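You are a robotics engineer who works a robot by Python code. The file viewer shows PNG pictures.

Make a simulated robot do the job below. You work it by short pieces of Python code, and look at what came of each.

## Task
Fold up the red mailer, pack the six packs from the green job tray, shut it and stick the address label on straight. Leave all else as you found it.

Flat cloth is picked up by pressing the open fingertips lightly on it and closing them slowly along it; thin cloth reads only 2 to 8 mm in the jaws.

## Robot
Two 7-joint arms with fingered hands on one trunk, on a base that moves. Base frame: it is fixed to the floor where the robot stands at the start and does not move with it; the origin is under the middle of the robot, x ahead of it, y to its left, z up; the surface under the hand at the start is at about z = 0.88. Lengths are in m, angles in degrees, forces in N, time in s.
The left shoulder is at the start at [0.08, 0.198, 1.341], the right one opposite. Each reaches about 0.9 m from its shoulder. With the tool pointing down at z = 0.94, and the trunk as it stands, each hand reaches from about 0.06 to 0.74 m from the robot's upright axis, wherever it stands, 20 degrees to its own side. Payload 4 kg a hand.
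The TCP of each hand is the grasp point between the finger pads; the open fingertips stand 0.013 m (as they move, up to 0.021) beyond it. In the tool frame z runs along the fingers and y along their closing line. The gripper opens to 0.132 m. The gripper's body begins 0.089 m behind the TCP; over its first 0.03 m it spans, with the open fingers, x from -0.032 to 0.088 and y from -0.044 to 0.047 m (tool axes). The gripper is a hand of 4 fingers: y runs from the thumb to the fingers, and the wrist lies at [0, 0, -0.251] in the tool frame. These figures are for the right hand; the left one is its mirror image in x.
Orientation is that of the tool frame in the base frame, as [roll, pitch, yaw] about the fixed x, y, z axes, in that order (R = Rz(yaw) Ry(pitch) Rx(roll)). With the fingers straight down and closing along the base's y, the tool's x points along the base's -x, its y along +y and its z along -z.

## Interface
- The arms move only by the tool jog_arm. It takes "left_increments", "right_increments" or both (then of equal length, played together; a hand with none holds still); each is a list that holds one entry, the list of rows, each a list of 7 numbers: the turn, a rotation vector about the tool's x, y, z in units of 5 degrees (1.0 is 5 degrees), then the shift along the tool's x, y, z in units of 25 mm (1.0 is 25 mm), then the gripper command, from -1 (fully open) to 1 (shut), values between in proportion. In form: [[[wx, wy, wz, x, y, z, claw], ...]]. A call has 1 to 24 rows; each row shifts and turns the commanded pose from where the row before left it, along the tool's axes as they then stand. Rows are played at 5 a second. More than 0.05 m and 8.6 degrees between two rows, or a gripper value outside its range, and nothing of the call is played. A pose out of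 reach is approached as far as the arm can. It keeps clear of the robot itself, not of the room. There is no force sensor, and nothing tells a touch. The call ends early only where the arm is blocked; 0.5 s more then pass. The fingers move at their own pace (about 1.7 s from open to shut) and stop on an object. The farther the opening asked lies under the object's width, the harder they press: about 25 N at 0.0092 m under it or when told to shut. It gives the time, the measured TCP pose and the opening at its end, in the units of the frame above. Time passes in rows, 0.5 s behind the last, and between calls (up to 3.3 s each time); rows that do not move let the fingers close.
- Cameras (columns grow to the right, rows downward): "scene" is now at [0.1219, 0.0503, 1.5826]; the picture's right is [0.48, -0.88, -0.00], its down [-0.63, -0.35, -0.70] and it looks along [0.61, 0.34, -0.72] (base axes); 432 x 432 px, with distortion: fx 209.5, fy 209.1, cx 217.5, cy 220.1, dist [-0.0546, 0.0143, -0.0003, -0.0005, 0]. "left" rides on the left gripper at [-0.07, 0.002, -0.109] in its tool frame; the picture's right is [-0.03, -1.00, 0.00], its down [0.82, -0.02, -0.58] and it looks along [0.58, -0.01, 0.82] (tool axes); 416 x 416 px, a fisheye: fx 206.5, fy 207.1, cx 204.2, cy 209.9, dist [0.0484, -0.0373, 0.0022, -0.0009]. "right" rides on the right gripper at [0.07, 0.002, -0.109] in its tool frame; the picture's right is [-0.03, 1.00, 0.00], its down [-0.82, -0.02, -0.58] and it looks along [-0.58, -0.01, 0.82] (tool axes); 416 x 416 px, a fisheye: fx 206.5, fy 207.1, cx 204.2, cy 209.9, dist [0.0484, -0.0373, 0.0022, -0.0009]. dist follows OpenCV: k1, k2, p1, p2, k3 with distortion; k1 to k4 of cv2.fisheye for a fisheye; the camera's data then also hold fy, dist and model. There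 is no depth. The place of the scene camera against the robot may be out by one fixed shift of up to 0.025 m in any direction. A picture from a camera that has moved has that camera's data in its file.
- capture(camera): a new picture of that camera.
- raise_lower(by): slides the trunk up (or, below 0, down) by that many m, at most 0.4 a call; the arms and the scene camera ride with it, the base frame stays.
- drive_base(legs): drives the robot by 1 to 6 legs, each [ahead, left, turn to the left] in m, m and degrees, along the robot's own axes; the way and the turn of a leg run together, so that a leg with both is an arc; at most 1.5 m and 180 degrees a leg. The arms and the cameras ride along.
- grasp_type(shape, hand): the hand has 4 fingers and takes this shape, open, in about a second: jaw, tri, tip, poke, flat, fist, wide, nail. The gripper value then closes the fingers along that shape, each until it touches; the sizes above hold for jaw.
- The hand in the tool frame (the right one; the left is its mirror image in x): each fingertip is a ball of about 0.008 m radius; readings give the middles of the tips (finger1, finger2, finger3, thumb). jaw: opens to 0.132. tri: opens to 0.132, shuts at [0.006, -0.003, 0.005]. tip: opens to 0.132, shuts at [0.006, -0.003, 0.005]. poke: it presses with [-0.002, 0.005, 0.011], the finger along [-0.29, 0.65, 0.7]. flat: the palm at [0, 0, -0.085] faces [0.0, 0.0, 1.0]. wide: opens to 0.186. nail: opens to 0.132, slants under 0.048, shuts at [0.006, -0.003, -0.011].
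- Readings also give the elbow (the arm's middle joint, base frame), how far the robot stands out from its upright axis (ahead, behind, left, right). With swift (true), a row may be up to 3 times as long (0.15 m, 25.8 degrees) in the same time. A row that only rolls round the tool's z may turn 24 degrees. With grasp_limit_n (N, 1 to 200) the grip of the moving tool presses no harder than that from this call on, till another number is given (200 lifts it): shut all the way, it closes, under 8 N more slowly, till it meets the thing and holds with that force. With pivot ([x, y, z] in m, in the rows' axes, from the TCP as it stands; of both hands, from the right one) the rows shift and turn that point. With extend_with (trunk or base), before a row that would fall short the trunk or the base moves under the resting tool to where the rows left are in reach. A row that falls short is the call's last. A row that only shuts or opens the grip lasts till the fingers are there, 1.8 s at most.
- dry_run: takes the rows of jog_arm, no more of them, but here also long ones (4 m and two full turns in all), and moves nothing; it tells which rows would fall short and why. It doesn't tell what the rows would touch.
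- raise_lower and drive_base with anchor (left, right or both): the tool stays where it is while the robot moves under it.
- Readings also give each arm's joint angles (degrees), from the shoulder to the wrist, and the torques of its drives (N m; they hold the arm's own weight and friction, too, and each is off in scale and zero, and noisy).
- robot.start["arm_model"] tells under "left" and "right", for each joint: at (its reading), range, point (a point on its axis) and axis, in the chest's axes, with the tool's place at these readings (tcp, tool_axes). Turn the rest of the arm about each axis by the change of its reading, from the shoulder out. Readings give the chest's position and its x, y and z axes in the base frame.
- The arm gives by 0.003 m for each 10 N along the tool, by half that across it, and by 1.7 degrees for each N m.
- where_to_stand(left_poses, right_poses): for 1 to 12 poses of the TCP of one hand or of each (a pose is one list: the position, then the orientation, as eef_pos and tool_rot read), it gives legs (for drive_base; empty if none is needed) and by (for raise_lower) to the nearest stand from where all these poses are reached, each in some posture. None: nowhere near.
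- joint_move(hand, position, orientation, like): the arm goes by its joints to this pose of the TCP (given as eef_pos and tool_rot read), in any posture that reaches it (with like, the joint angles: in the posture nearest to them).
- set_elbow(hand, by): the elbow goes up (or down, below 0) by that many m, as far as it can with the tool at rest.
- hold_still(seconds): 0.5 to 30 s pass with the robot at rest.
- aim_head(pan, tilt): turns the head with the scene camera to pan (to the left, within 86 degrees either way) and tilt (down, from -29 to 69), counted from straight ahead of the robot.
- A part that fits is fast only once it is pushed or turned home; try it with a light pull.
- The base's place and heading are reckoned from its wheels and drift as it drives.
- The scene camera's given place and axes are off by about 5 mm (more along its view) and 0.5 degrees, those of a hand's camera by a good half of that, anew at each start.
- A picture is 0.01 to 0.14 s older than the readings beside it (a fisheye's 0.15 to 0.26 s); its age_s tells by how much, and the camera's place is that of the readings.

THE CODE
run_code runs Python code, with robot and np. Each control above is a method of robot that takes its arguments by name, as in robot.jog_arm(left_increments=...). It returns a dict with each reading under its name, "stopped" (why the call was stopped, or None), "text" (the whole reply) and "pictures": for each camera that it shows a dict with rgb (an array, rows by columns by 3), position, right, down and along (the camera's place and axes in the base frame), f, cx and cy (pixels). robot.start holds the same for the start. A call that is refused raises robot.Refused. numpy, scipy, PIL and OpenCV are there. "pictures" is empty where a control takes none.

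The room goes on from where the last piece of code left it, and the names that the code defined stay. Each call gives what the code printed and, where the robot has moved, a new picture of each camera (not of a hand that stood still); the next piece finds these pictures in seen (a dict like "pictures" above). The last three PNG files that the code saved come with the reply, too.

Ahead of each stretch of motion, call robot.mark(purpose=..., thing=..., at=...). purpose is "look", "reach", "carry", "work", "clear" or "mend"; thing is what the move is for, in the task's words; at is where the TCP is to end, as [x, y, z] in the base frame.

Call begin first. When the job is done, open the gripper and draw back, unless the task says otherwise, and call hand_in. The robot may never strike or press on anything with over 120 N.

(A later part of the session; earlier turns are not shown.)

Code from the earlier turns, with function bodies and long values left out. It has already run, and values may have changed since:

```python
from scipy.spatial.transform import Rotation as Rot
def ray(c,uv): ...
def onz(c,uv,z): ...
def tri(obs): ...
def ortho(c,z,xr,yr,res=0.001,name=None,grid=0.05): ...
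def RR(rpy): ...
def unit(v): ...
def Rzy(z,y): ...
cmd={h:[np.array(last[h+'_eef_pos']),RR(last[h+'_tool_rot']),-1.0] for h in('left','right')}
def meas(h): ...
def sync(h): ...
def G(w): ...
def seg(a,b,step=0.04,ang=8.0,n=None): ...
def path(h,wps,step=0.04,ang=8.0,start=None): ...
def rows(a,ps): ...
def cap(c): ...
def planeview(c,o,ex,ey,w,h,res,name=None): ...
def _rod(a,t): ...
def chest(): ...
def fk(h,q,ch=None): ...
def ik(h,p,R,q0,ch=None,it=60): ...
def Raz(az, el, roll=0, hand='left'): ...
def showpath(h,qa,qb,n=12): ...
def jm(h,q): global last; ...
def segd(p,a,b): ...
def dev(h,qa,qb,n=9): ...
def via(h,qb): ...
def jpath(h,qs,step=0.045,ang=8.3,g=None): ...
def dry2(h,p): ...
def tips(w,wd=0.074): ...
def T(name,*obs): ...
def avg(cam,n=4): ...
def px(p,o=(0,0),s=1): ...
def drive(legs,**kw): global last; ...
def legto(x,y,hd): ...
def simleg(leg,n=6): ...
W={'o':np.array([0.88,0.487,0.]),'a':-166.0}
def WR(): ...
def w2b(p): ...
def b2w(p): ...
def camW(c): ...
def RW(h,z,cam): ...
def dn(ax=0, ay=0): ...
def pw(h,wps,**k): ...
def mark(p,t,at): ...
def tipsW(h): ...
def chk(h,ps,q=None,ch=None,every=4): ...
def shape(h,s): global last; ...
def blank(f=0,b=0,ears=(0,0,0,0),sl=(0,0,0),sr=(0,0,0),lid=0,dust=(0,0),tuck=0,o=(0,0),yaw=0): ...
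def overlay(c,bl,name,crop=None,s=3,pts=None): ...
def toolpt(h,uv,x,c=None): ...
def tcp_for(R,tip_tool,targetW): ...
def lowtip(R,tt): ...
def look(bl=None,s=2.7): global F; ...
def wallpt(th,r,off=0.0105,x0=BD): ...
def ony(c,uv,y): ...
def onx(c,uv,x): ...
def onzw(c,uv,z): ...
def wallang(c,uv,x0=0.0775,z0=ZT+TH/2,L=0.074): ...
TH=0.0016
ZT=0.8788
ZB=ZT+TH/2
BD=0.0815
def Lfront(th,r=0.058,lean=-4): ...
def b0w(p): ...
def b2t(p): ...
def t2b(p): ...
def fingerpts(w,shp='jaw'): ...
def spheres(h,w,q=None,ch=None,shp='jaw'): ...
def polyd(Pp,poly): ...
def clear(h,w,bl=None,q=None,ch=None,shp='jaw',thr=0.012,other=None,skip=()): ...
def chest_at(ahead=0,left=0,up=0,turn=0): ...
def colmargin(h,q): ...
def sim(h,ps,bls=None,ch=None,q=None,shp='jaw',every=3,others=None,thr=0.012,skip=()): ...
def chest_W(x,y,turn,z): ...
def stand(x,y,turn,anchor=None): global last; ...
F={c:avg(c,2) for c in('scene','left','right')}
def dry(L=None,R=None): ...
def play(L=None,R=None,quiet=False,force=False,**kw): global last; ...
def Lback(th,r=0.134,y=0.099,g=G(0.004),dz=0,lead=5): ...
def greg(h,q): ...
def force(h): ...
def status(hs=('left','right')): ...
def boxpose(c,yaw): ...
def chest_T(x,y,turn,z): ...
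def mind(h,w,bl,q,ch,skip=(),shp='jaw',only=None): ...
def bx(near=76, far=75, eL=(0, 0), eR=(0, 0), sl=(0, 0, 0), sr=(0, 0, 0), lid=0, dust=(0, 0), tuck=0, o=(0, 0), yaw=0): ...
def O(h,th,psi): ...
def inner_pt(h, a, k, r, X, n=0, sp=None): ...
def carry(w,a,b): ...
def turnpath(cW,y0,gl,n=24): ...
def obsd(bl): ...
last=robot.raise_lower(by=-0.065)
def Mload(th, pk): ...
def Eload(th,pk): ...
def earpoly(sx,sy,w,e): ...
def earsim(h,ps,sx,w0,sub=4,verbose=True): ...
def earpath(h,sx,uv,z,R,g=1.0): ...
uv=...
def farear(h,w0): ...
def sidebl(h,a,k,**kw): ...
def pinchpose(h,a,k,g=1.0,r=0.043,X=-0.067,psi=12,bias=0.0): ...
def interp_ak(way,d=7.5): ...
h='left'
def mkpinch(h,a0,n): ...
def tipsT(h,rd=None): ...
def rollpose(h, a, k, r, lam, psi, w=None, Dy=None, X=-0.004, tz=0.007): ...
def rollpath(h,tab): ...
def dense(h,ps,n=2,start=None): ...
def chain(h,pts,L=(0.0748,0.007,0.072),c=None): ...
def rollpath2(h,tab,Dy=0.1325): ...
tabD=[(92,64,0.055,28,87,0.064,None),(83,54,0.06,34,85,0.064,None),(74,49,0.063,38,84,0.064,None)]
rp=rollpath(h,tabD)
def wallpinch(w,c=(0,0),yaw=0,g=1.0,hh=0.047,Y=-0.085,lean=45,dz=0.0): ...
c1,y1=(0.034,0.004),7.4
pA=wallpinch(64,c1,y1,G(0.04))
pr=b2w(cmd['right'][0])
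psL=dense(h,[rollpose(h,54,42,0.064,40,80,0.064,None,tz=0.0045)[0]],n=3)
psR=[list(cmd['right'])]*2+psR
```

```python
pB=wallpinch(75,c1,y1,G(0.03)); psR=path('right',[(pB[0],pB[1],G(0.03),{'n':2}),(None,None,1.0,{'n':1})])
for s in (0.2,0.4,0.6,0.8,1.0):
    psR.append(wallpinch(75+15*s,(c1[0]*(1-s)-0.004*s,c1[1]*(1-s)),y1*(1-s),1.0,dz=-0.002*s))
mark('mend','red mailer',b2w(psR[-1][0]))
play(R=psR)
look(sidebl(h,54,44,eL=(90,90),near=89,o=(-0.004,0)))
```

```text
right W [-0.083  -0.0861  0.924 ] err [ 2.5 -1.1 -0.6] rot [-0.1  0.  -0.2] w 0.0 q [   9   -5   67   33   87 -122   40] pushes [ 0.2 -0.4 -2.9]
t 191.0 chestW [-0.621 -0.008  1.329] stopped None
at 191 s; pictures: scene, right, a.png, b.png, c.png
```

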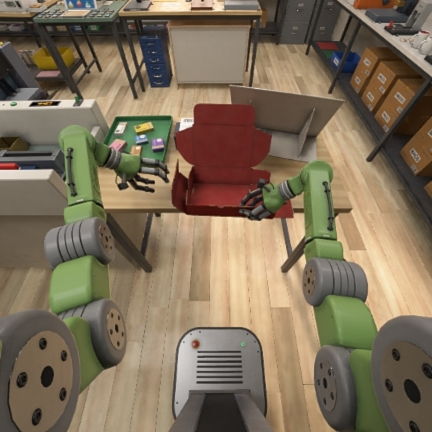

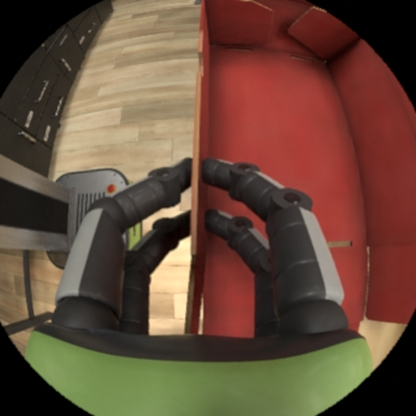

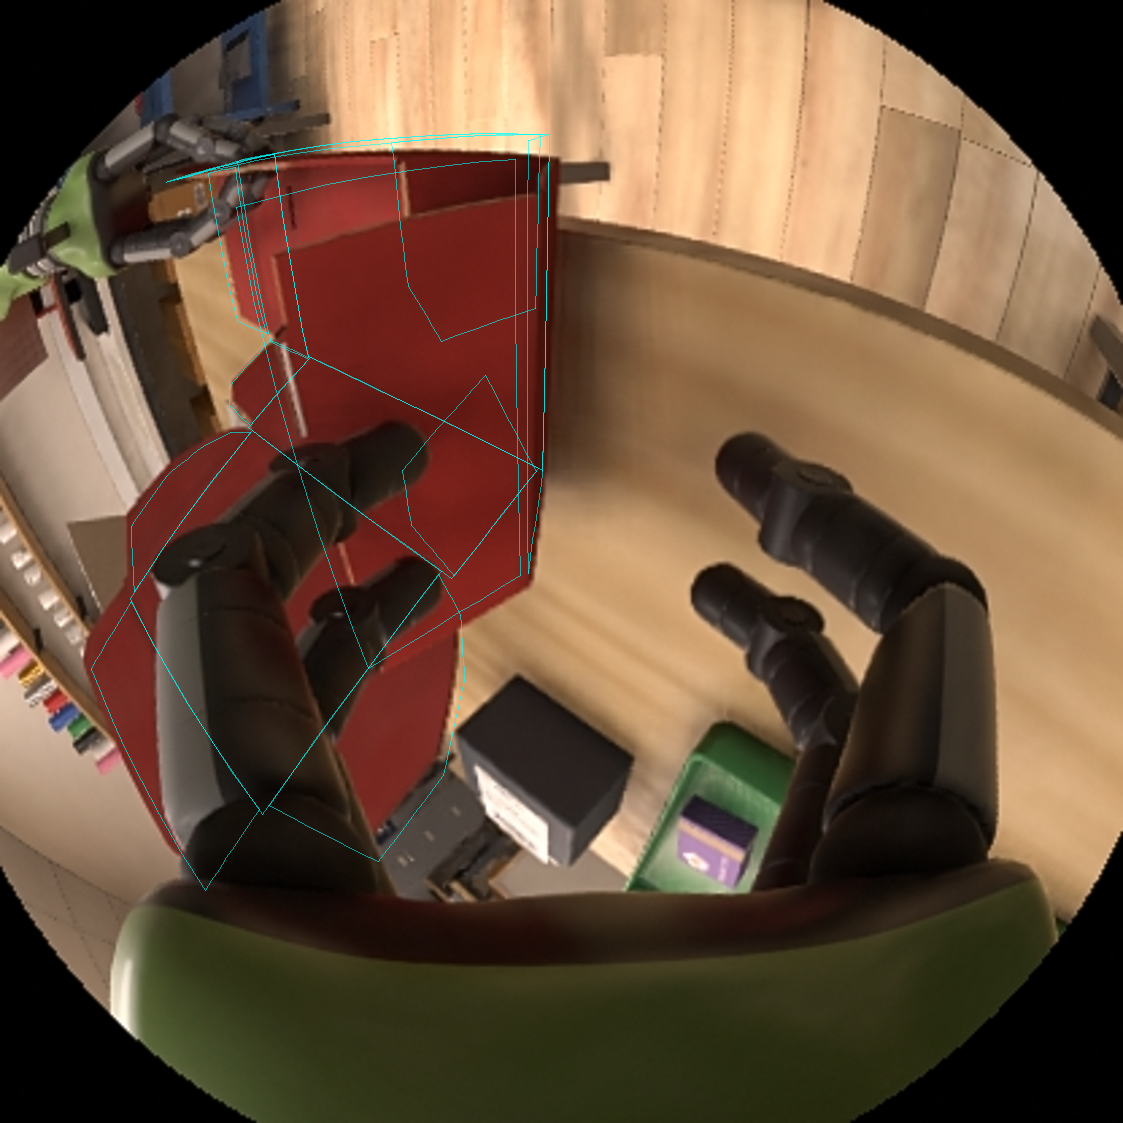

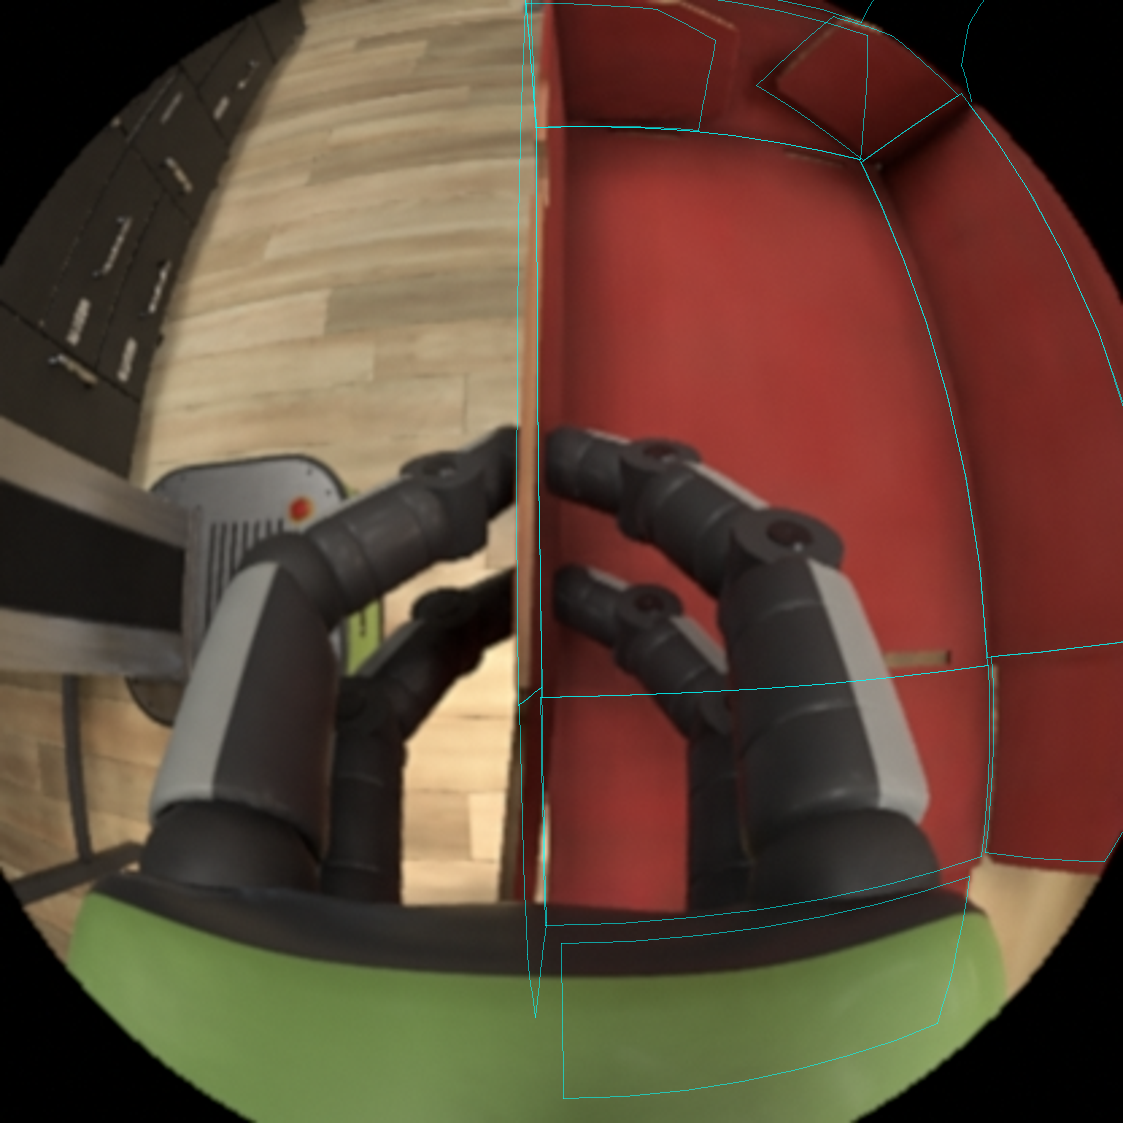

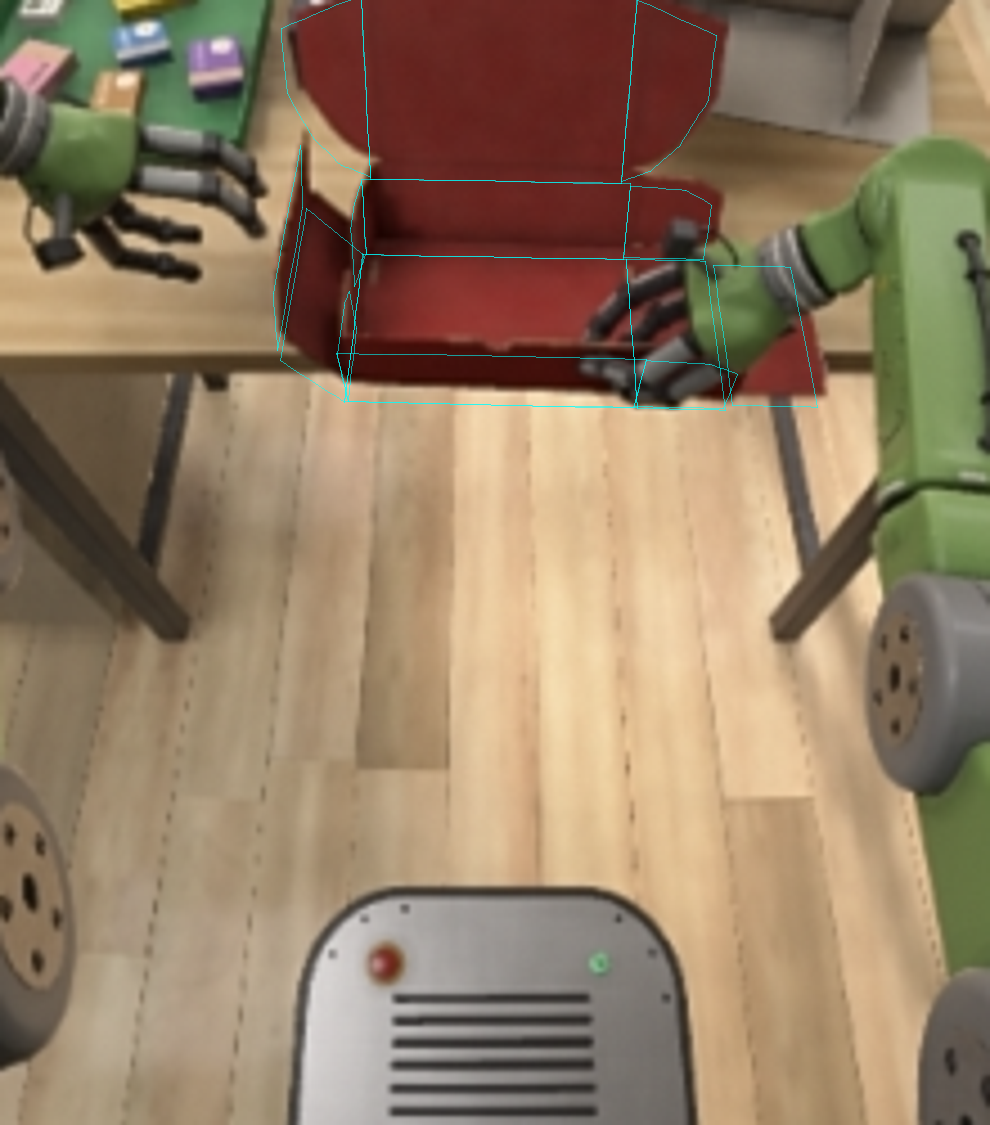

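```python
a_=onzw(F['left'],px((558,157),s=2.7),ZT); b_=onzw(F['left'],px((543,484),s=2.7),ZT); print(a_,b_)
ortho(camW(F['right']),ZT+TH,(-0.11,0.11),(-0.22,0.16),0.0004,'a.png',0.02)
ortho(camW(F['left']),ZT,(-0.12,0.12),(0.06,0.22),0.0003,'b.png',0.02)
```

```text
[-0.07644318  0.12606376  0.8788    ] [0.08739863 0.12194103 0.8788    ]
at 191 s; pictures: a.png, b.png
```

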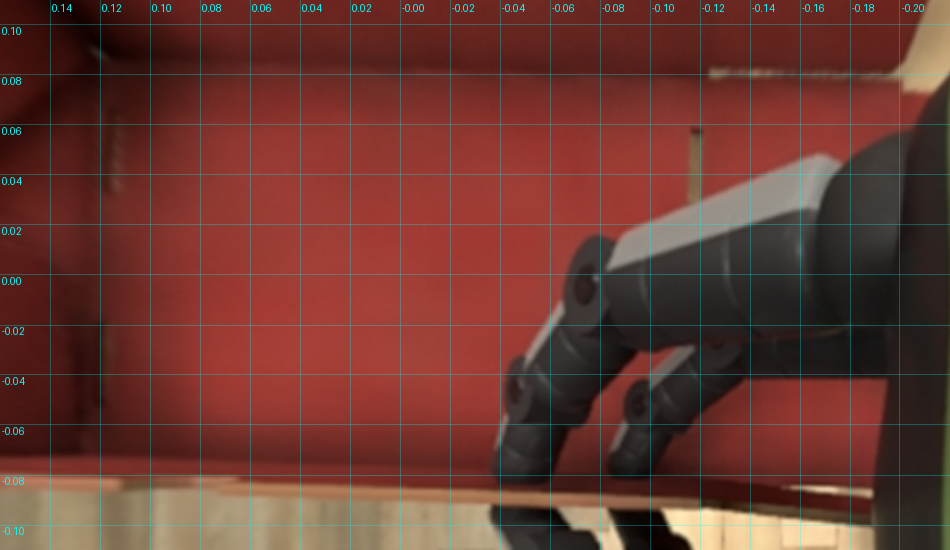

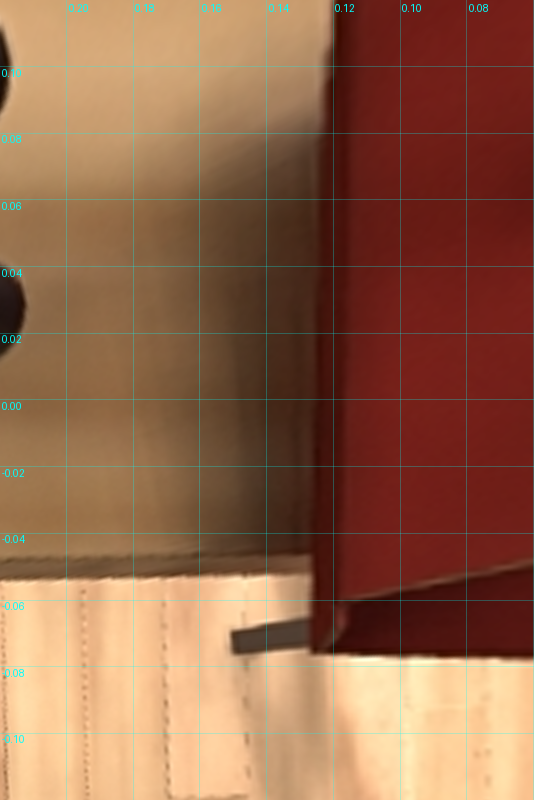

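```python
W['o']=w2b([0.003,0.0,0]); W['a']-=1.6
tabE=[(56,44,0.062,40,80,0.064,None),(68,48,0.061,40,82,0.064,None),(78,54,0.06,38,84,0.064,None),(86,63,0.059,34,85,0.064,None),(90,76,0.058,28,86,0.064,None),(90,89,0.057,24,87,0.064,None),(90,101,0.057,20,88,0.064,None)]
rp=rollpath(h,tabE); ps=dense(h,rp); mark('work','red mailer',b2w(rp[-1][0]))
play(L=ps); status(['right']); print(np.round(tipsW(h),4))
look(sidebl(h,90,101,eL=(90,90),near=88,far=75))
```

```text
56 44 U [0.164 1.01 ] D [0.226 0.959] w 0.064
68 48 U [0.132 1.014] D [0.193 0.963] w 0.064
78 54 U [0.103 1.01 ] D [0.166 0.96 ] w 0.064
86 63 U [0.079 0.998] D [0.145 0.953] w 0.064
90 76 U [0.065 0.982] D [0.135 0.945] w 0.064
90 89 U [0.061 0.969] D [0.134 0.936] w 0.064
90 101 U [0.06  0.956] D [0.135 0.929] w 0.064
left W [-0.0027  0.1033  0.9681] err [ 1.5  4.3 21.2] rot [-3.  -0.5 -0.8] w 0.0651 q [   0   24   54   23   66 -123  -46] pushes [ 10.5  -7.8 -37.9]
t 194.3 chestW [-0.629 -0.026  1.328] stopped None
right W [-0.0836 -0.0883  0.9249] err [ 2.4 -0.9  0.3] rot [-0.3 -0.1  0.1] w 0.0 q [   9   -4   66   32   87 -122   40] pushes [-7.4  3.6  2. ]
t 194.3 chestW [-0.629 -0.026  1.328] stopped None
[[-0.0211  0.0632  0.9816]
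 [ 0.0147  0.062   0.9805]
 [ 0.0155  0.1383  0.9489]
 [-0.0194  0.1384  0.9473]]
at 194 s; pictures: scene, left, a.png, b.png, c.png
```

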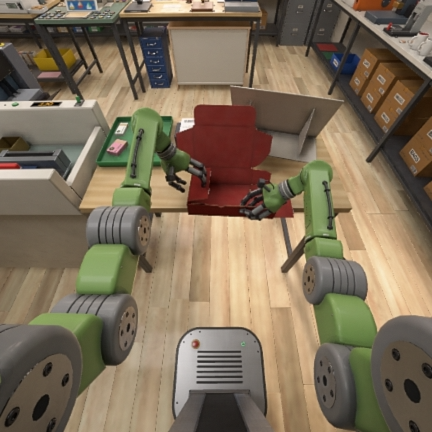

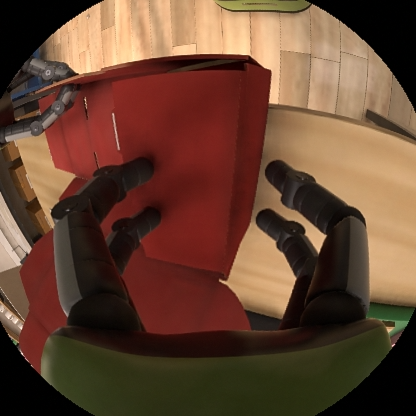

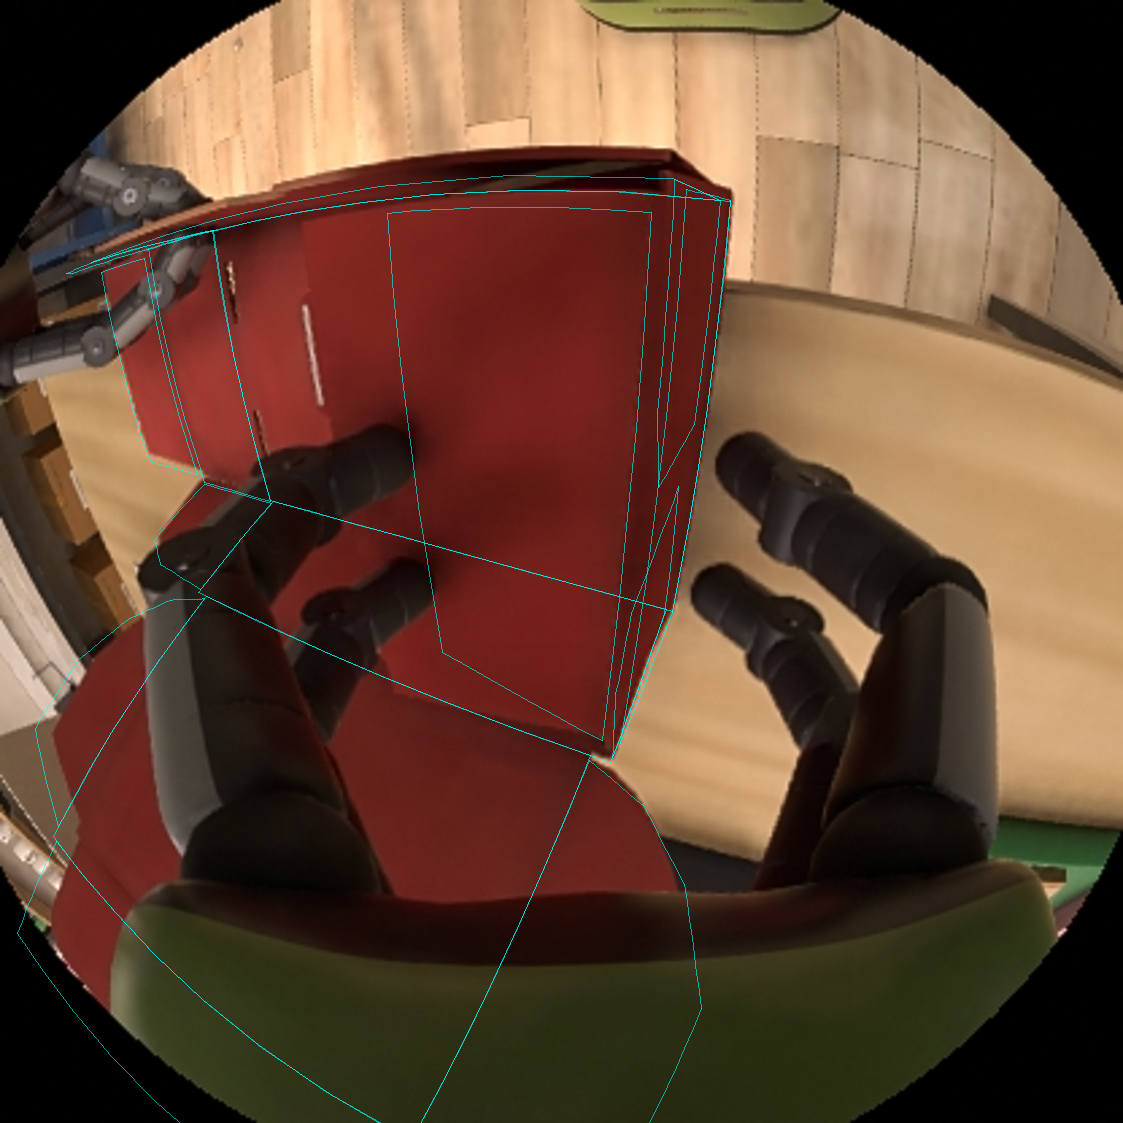

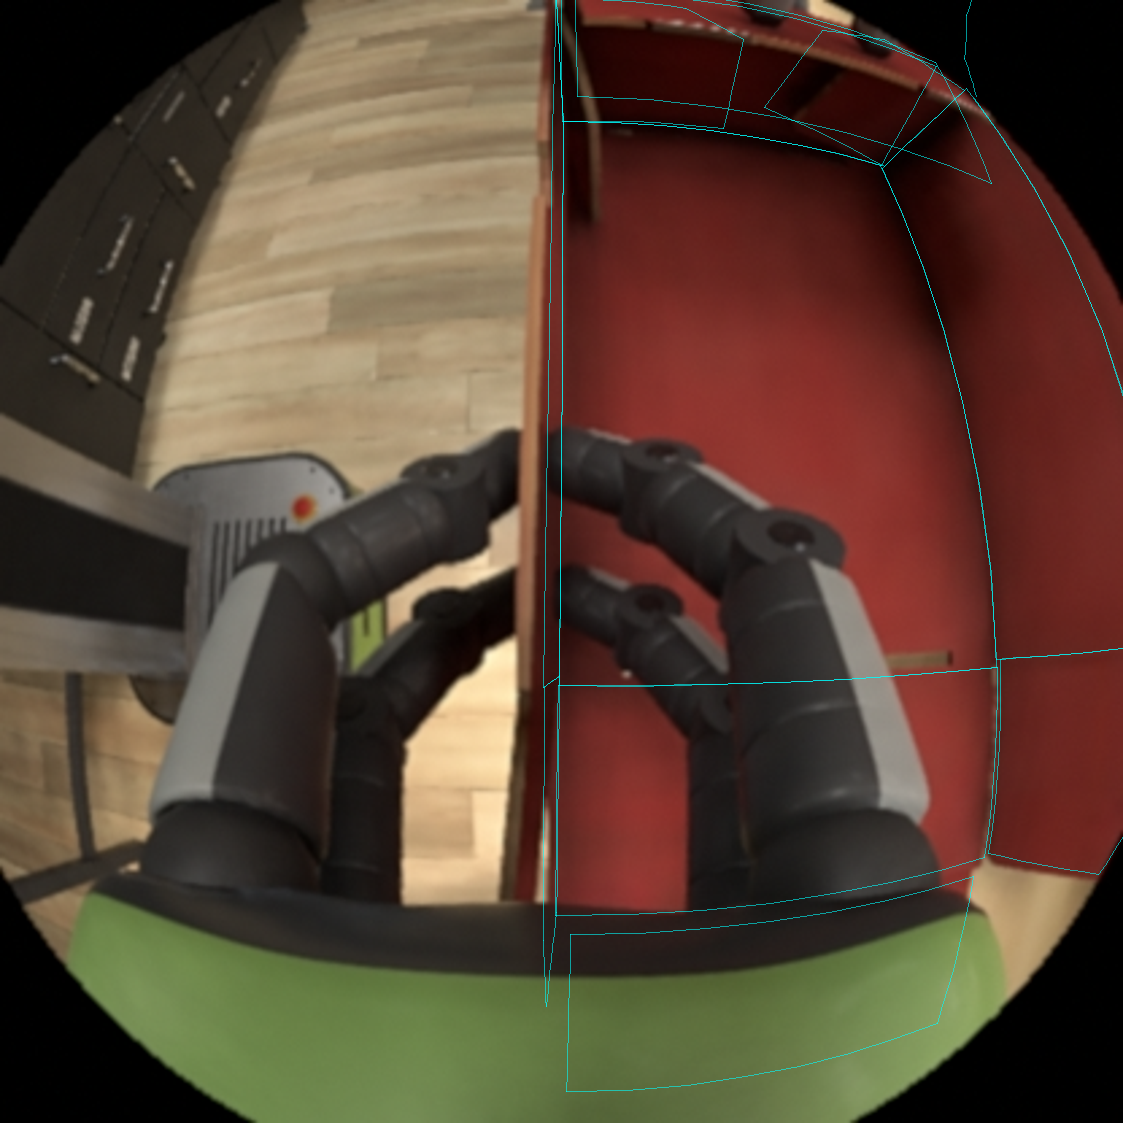

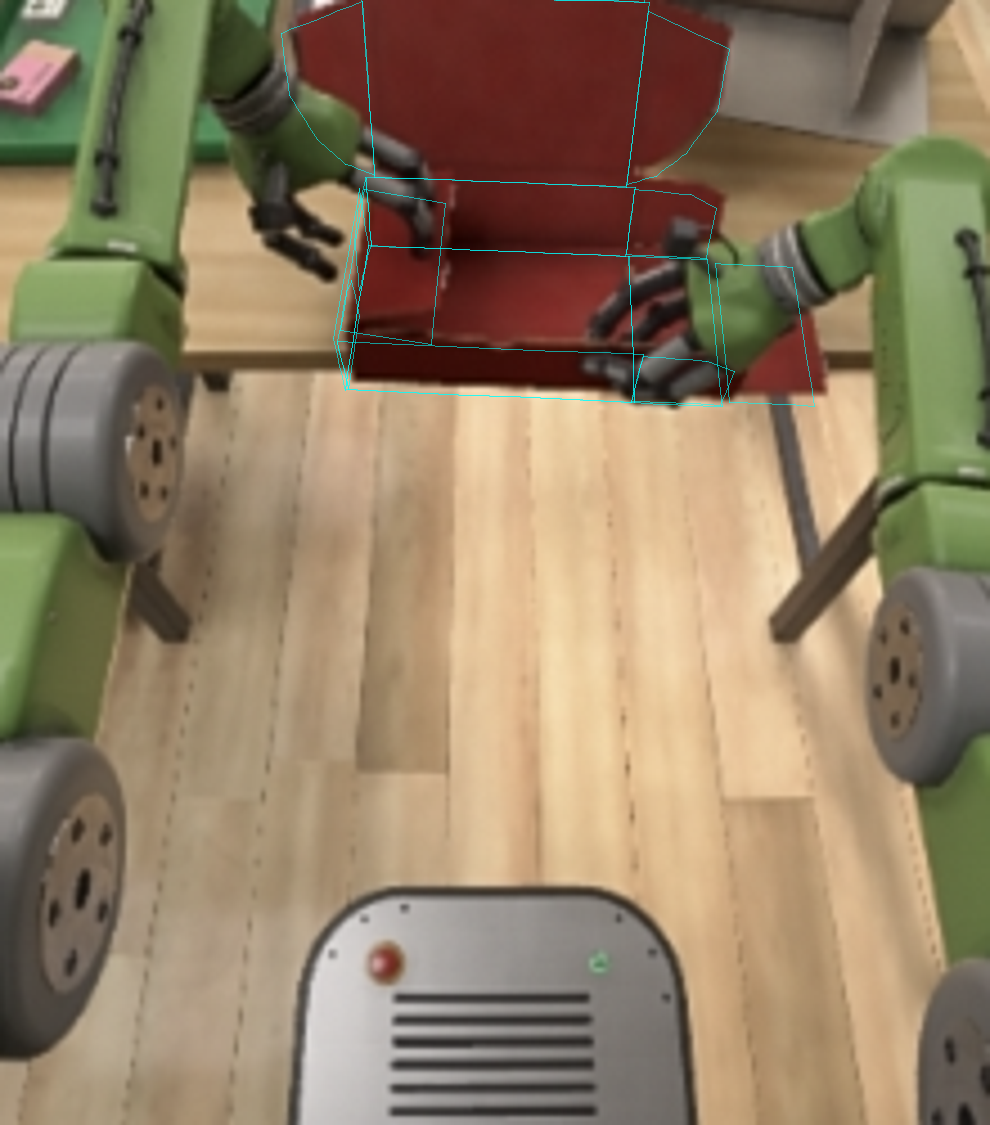

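```python
W['o']=w2b([-0.003,0.0,0])
h='right'; ReR=O('right',42,85)
eN=earpath('right',-1,uv,0.912,ReR)
zt=(WR().inv()*cmd['right'][1]).apply([0,0,1]); p=b2w(cmd['right'][0])
rel=pw('right',[(p+[-0.006,0,0],None,G(0.045),{'n':1}),(None,None,None,{'n':1}),(p+[-0.012,-0.015,0.03],None,None,{'n':1}),(p+[-0.018,-0.04,0.058],None,None,{'n':1})])
go=pw('right',[([-0.145,-0.20,0.975],ReR,1.0,{'ang':8.3}),([-0.142,-0.19,0.93],None,None,{'n':2}),(b2w(eN[0][0]),None,None,{'n':1})],start=rel[-1])
blN=sidebl('left',93,72,eL=(120,100),near=76,far=62)
Q=sim('right',rel+go,blN,thr=0.008)
oL=spheres('left',list(meas('left'))+[cmd['left'][2]],np.array(last['left_joint angles']))[0]
hold=eN[-1]; out=pw('right',[([-0.043,-0.072,0.94],None,None,{'n':1}),([-0.025,-0.10,0.98],None,None,{'n':2}),([0.0,-0.19,0.98],O('right',44,78),None,{'step':0.04})],start=hold)
Q=sim('right',eN+out,None,q=Q[-1],others=[oL],thr=0.02,skip=('table',))
print(dry(None,rel+go))
```

```text
r 0 [-0.089 -0.087  0.925] [   8   -5   67   33   87 -122   40]   
r 3 [-0.101 -0.127  0.983] [  14   -9   79   30   96 -135   49]   
r 6 [-0.113 -0.147  0.981] [  17  -13   77   39   99 -139   27]   
r 9 [-0.125 -0.167  0.978] [  20  -15   73   48  103 -143    6]   
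r 12 [-0.137 -0.187  0.976] [  24  -16   69   54  109 -147  -16]   
r 15 [-0.144 -0.195  0.952] [  26  -15   61   59  110 -147  -35]   
r 17 [-0.134 -0.177  0.912] [  23  -11   50   61  101 -137  -43]   
r 0 [-0.134 -0.177  0.912] [  23  -11   50   61  101 -137  -43]   
r 3 [-0.071 -0.172  0.912] [  20    4   42   52   96 -130  -48]   
r 6 [-0.036 -0.115  0.912] [  12   11   36   50   89 -119  -50]   
r 9 [-0.053 -0.069  0.912] [   7    5   39   55   87 -116  -47]   
r 12 [-0.025 -0.1    0.98 ] [  10   12   44   50   94 -126  -39]   
r 15 [ 0.   -0.19  0.98] [  20   15   41   49   92 -125  -46]   
True
at 194 s; pictures: scene
```

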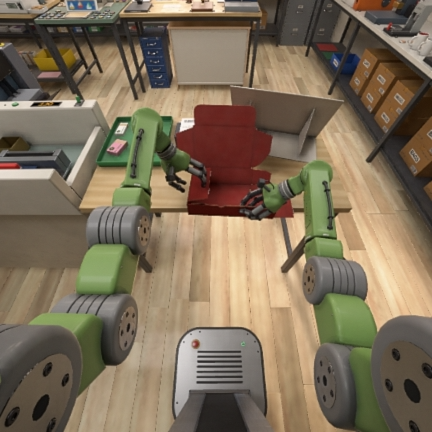

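```python
pl=b2w(cmd['left'][0]); psL=pw('left',[(pl+[0,0.001,0.003],None,None,{'n':1})])
mark('reach','red mailer',b2w(eN[0][0]))
play(L=psL,R=rel+go)
look(blN)
```

```text
left W [-0.0012  0.0967  0.9555] err [-0.  -3.3  5.6] rot [-0.9 -0.   0.3] w 0.0637 q [  -2   22   56   22   63 -121  -46] pushes [-0.7  5.5 -9.7]
right W [-0.1311 -0.1768  0.9112] err [ 2.4  0.2 -0.8] rot [0.3 0.1 0.2] w 0.0 q [  23  -12   53   60  102 -138  -43] pushes [ 1.8  0.2 -0.8]
t 198.9 chestW [-0.621 -0.027  1.326] stopped None
at 199 s; pictures: scene, right, left, a.png, b.png, c.png
```

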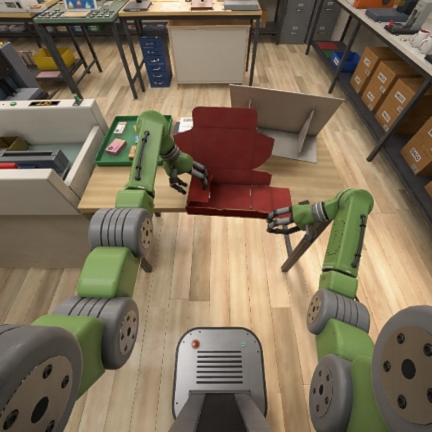

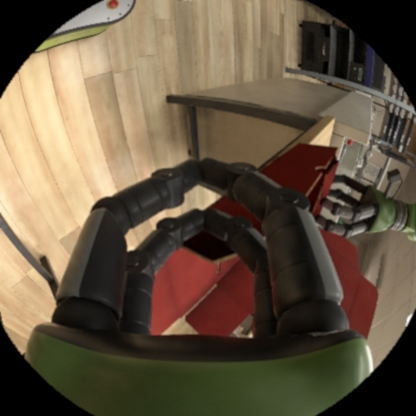

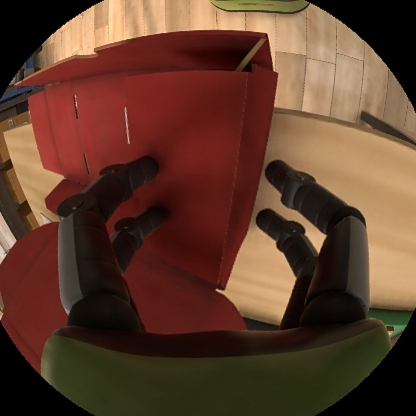

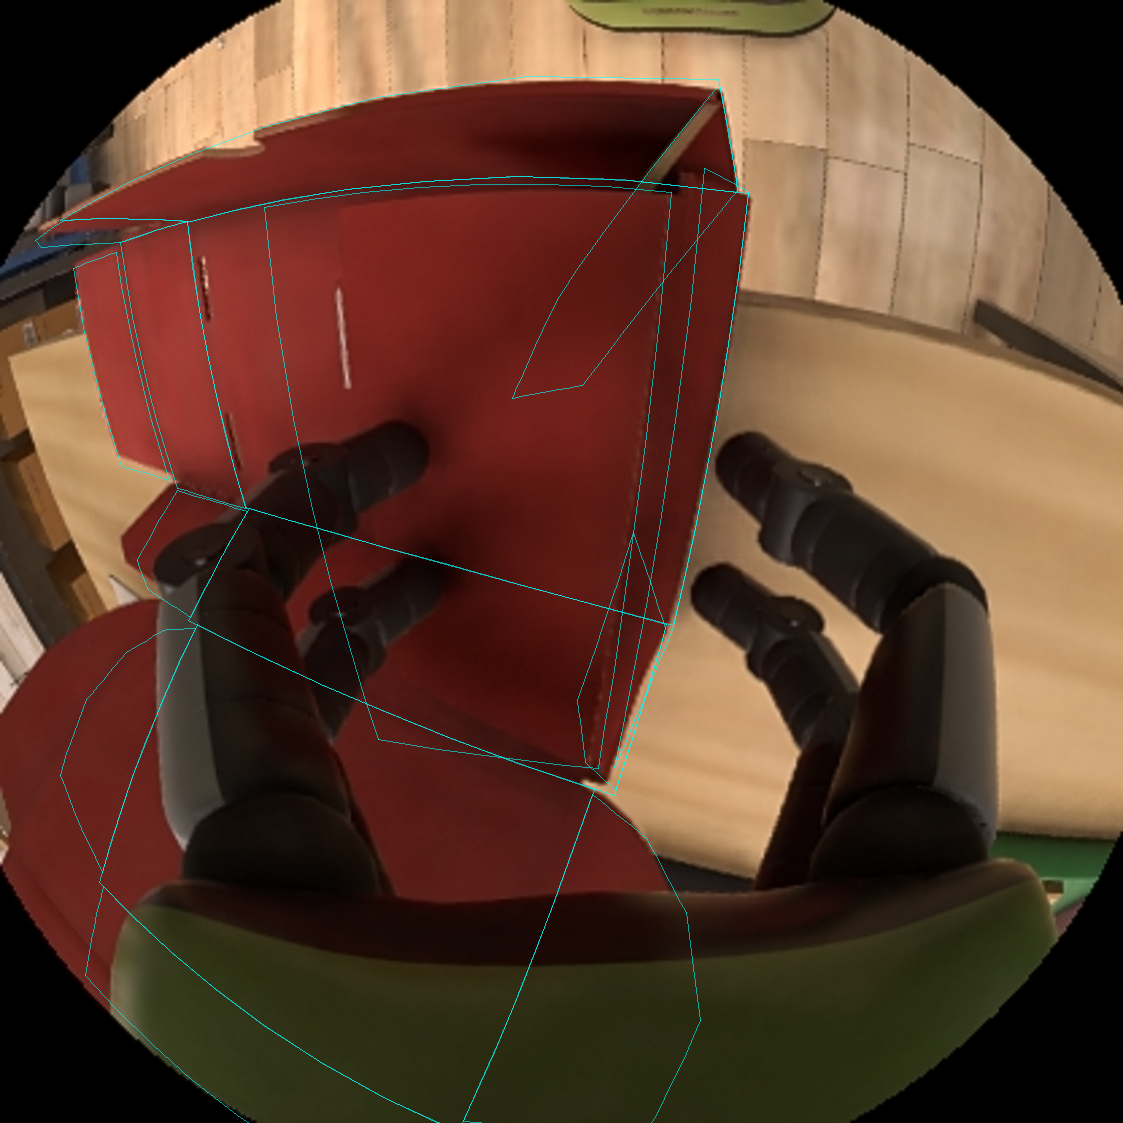

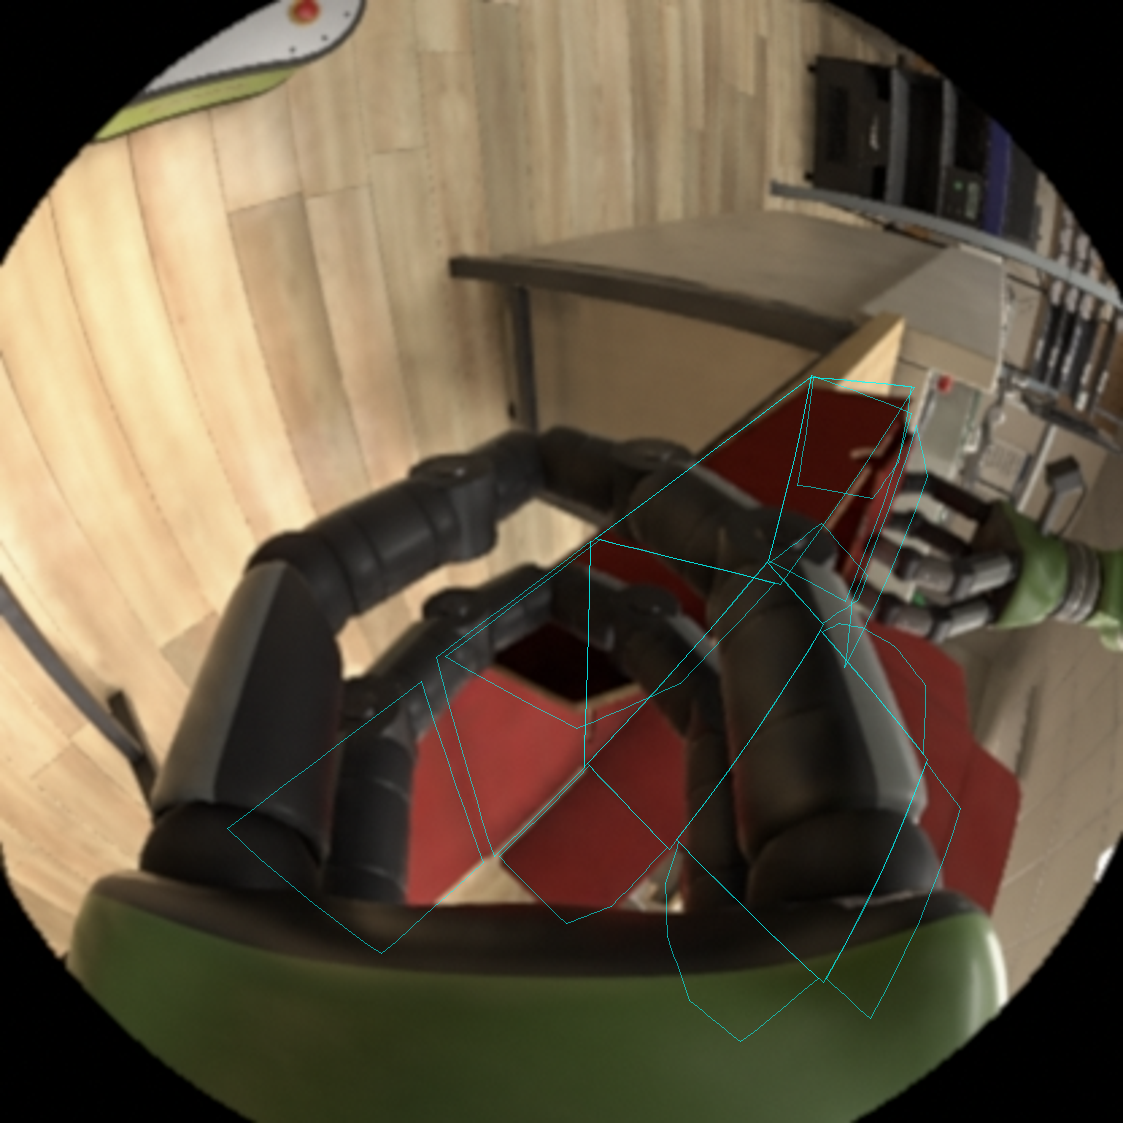

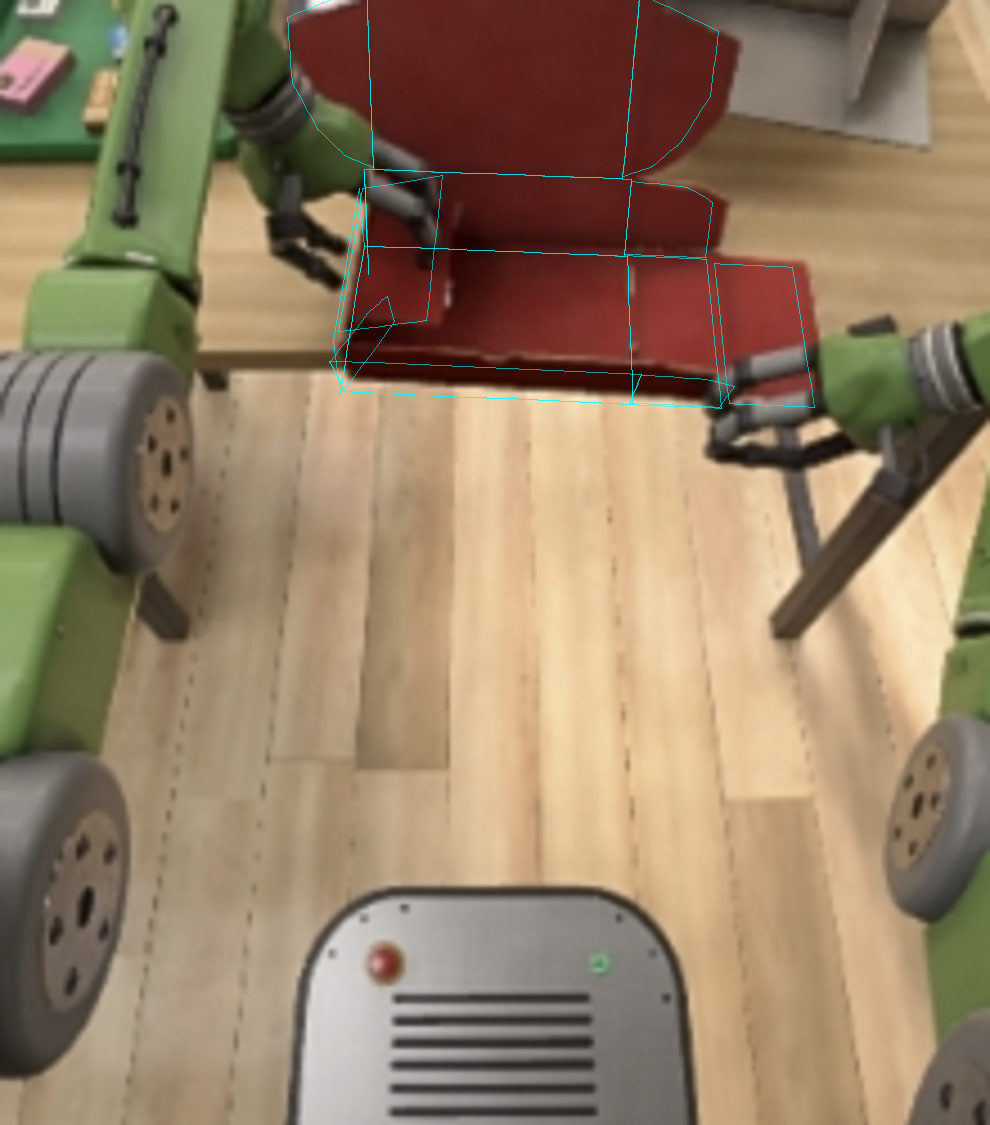

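```python
h='left'; print(np.round(tipsW(h),4))
rp=rollpath2(h,[(90,108,0.057,18),(90,118,0.056,15)],0.1335)
ps=dense(h,rp,n=3); mark('work','red mailer',b2w(rp[-1][0]))
play(L=ps); print(np.round(tipsW(h),4))
look(sidebl(h,90,115,eL=(95,90),near=82,far=82))
```

```text
[[-0.0186  0.0573  0.9647]
 [ 0.0179  0.0575  0.9653]
 [ 0.0162  0.1327  0.9374]
 [-0.0188  0.1322  0.9361]]
90 108 U [0.06  0.949] D [0.134 0.925] w 0.061
90 118 U [0.063 0.939] D [0.134 0.92 ] w 0.057
left W [2.000e-04 9.660e-02 9.559e-01] err [ 4.4 -2.9 21.8] rot [-3.  -1.   0.3] w 0.0595 q [  -3   22   56   23   59 -121  -45] pushes [ -1.8   4.4 -33. ]
t 200.6 chestW [-0.624 -0.028  1.326] stopped None
[[-0.0174  0.0558  0.9642]
 [ 0.0192  0.0569  0.964 ]
 [ 0.0189  0.1309  0.9412]
 [-0.0179  0.1298  0.9391]]
at 201 s; pictures: scene, left, a.png, b.png, c.png
```

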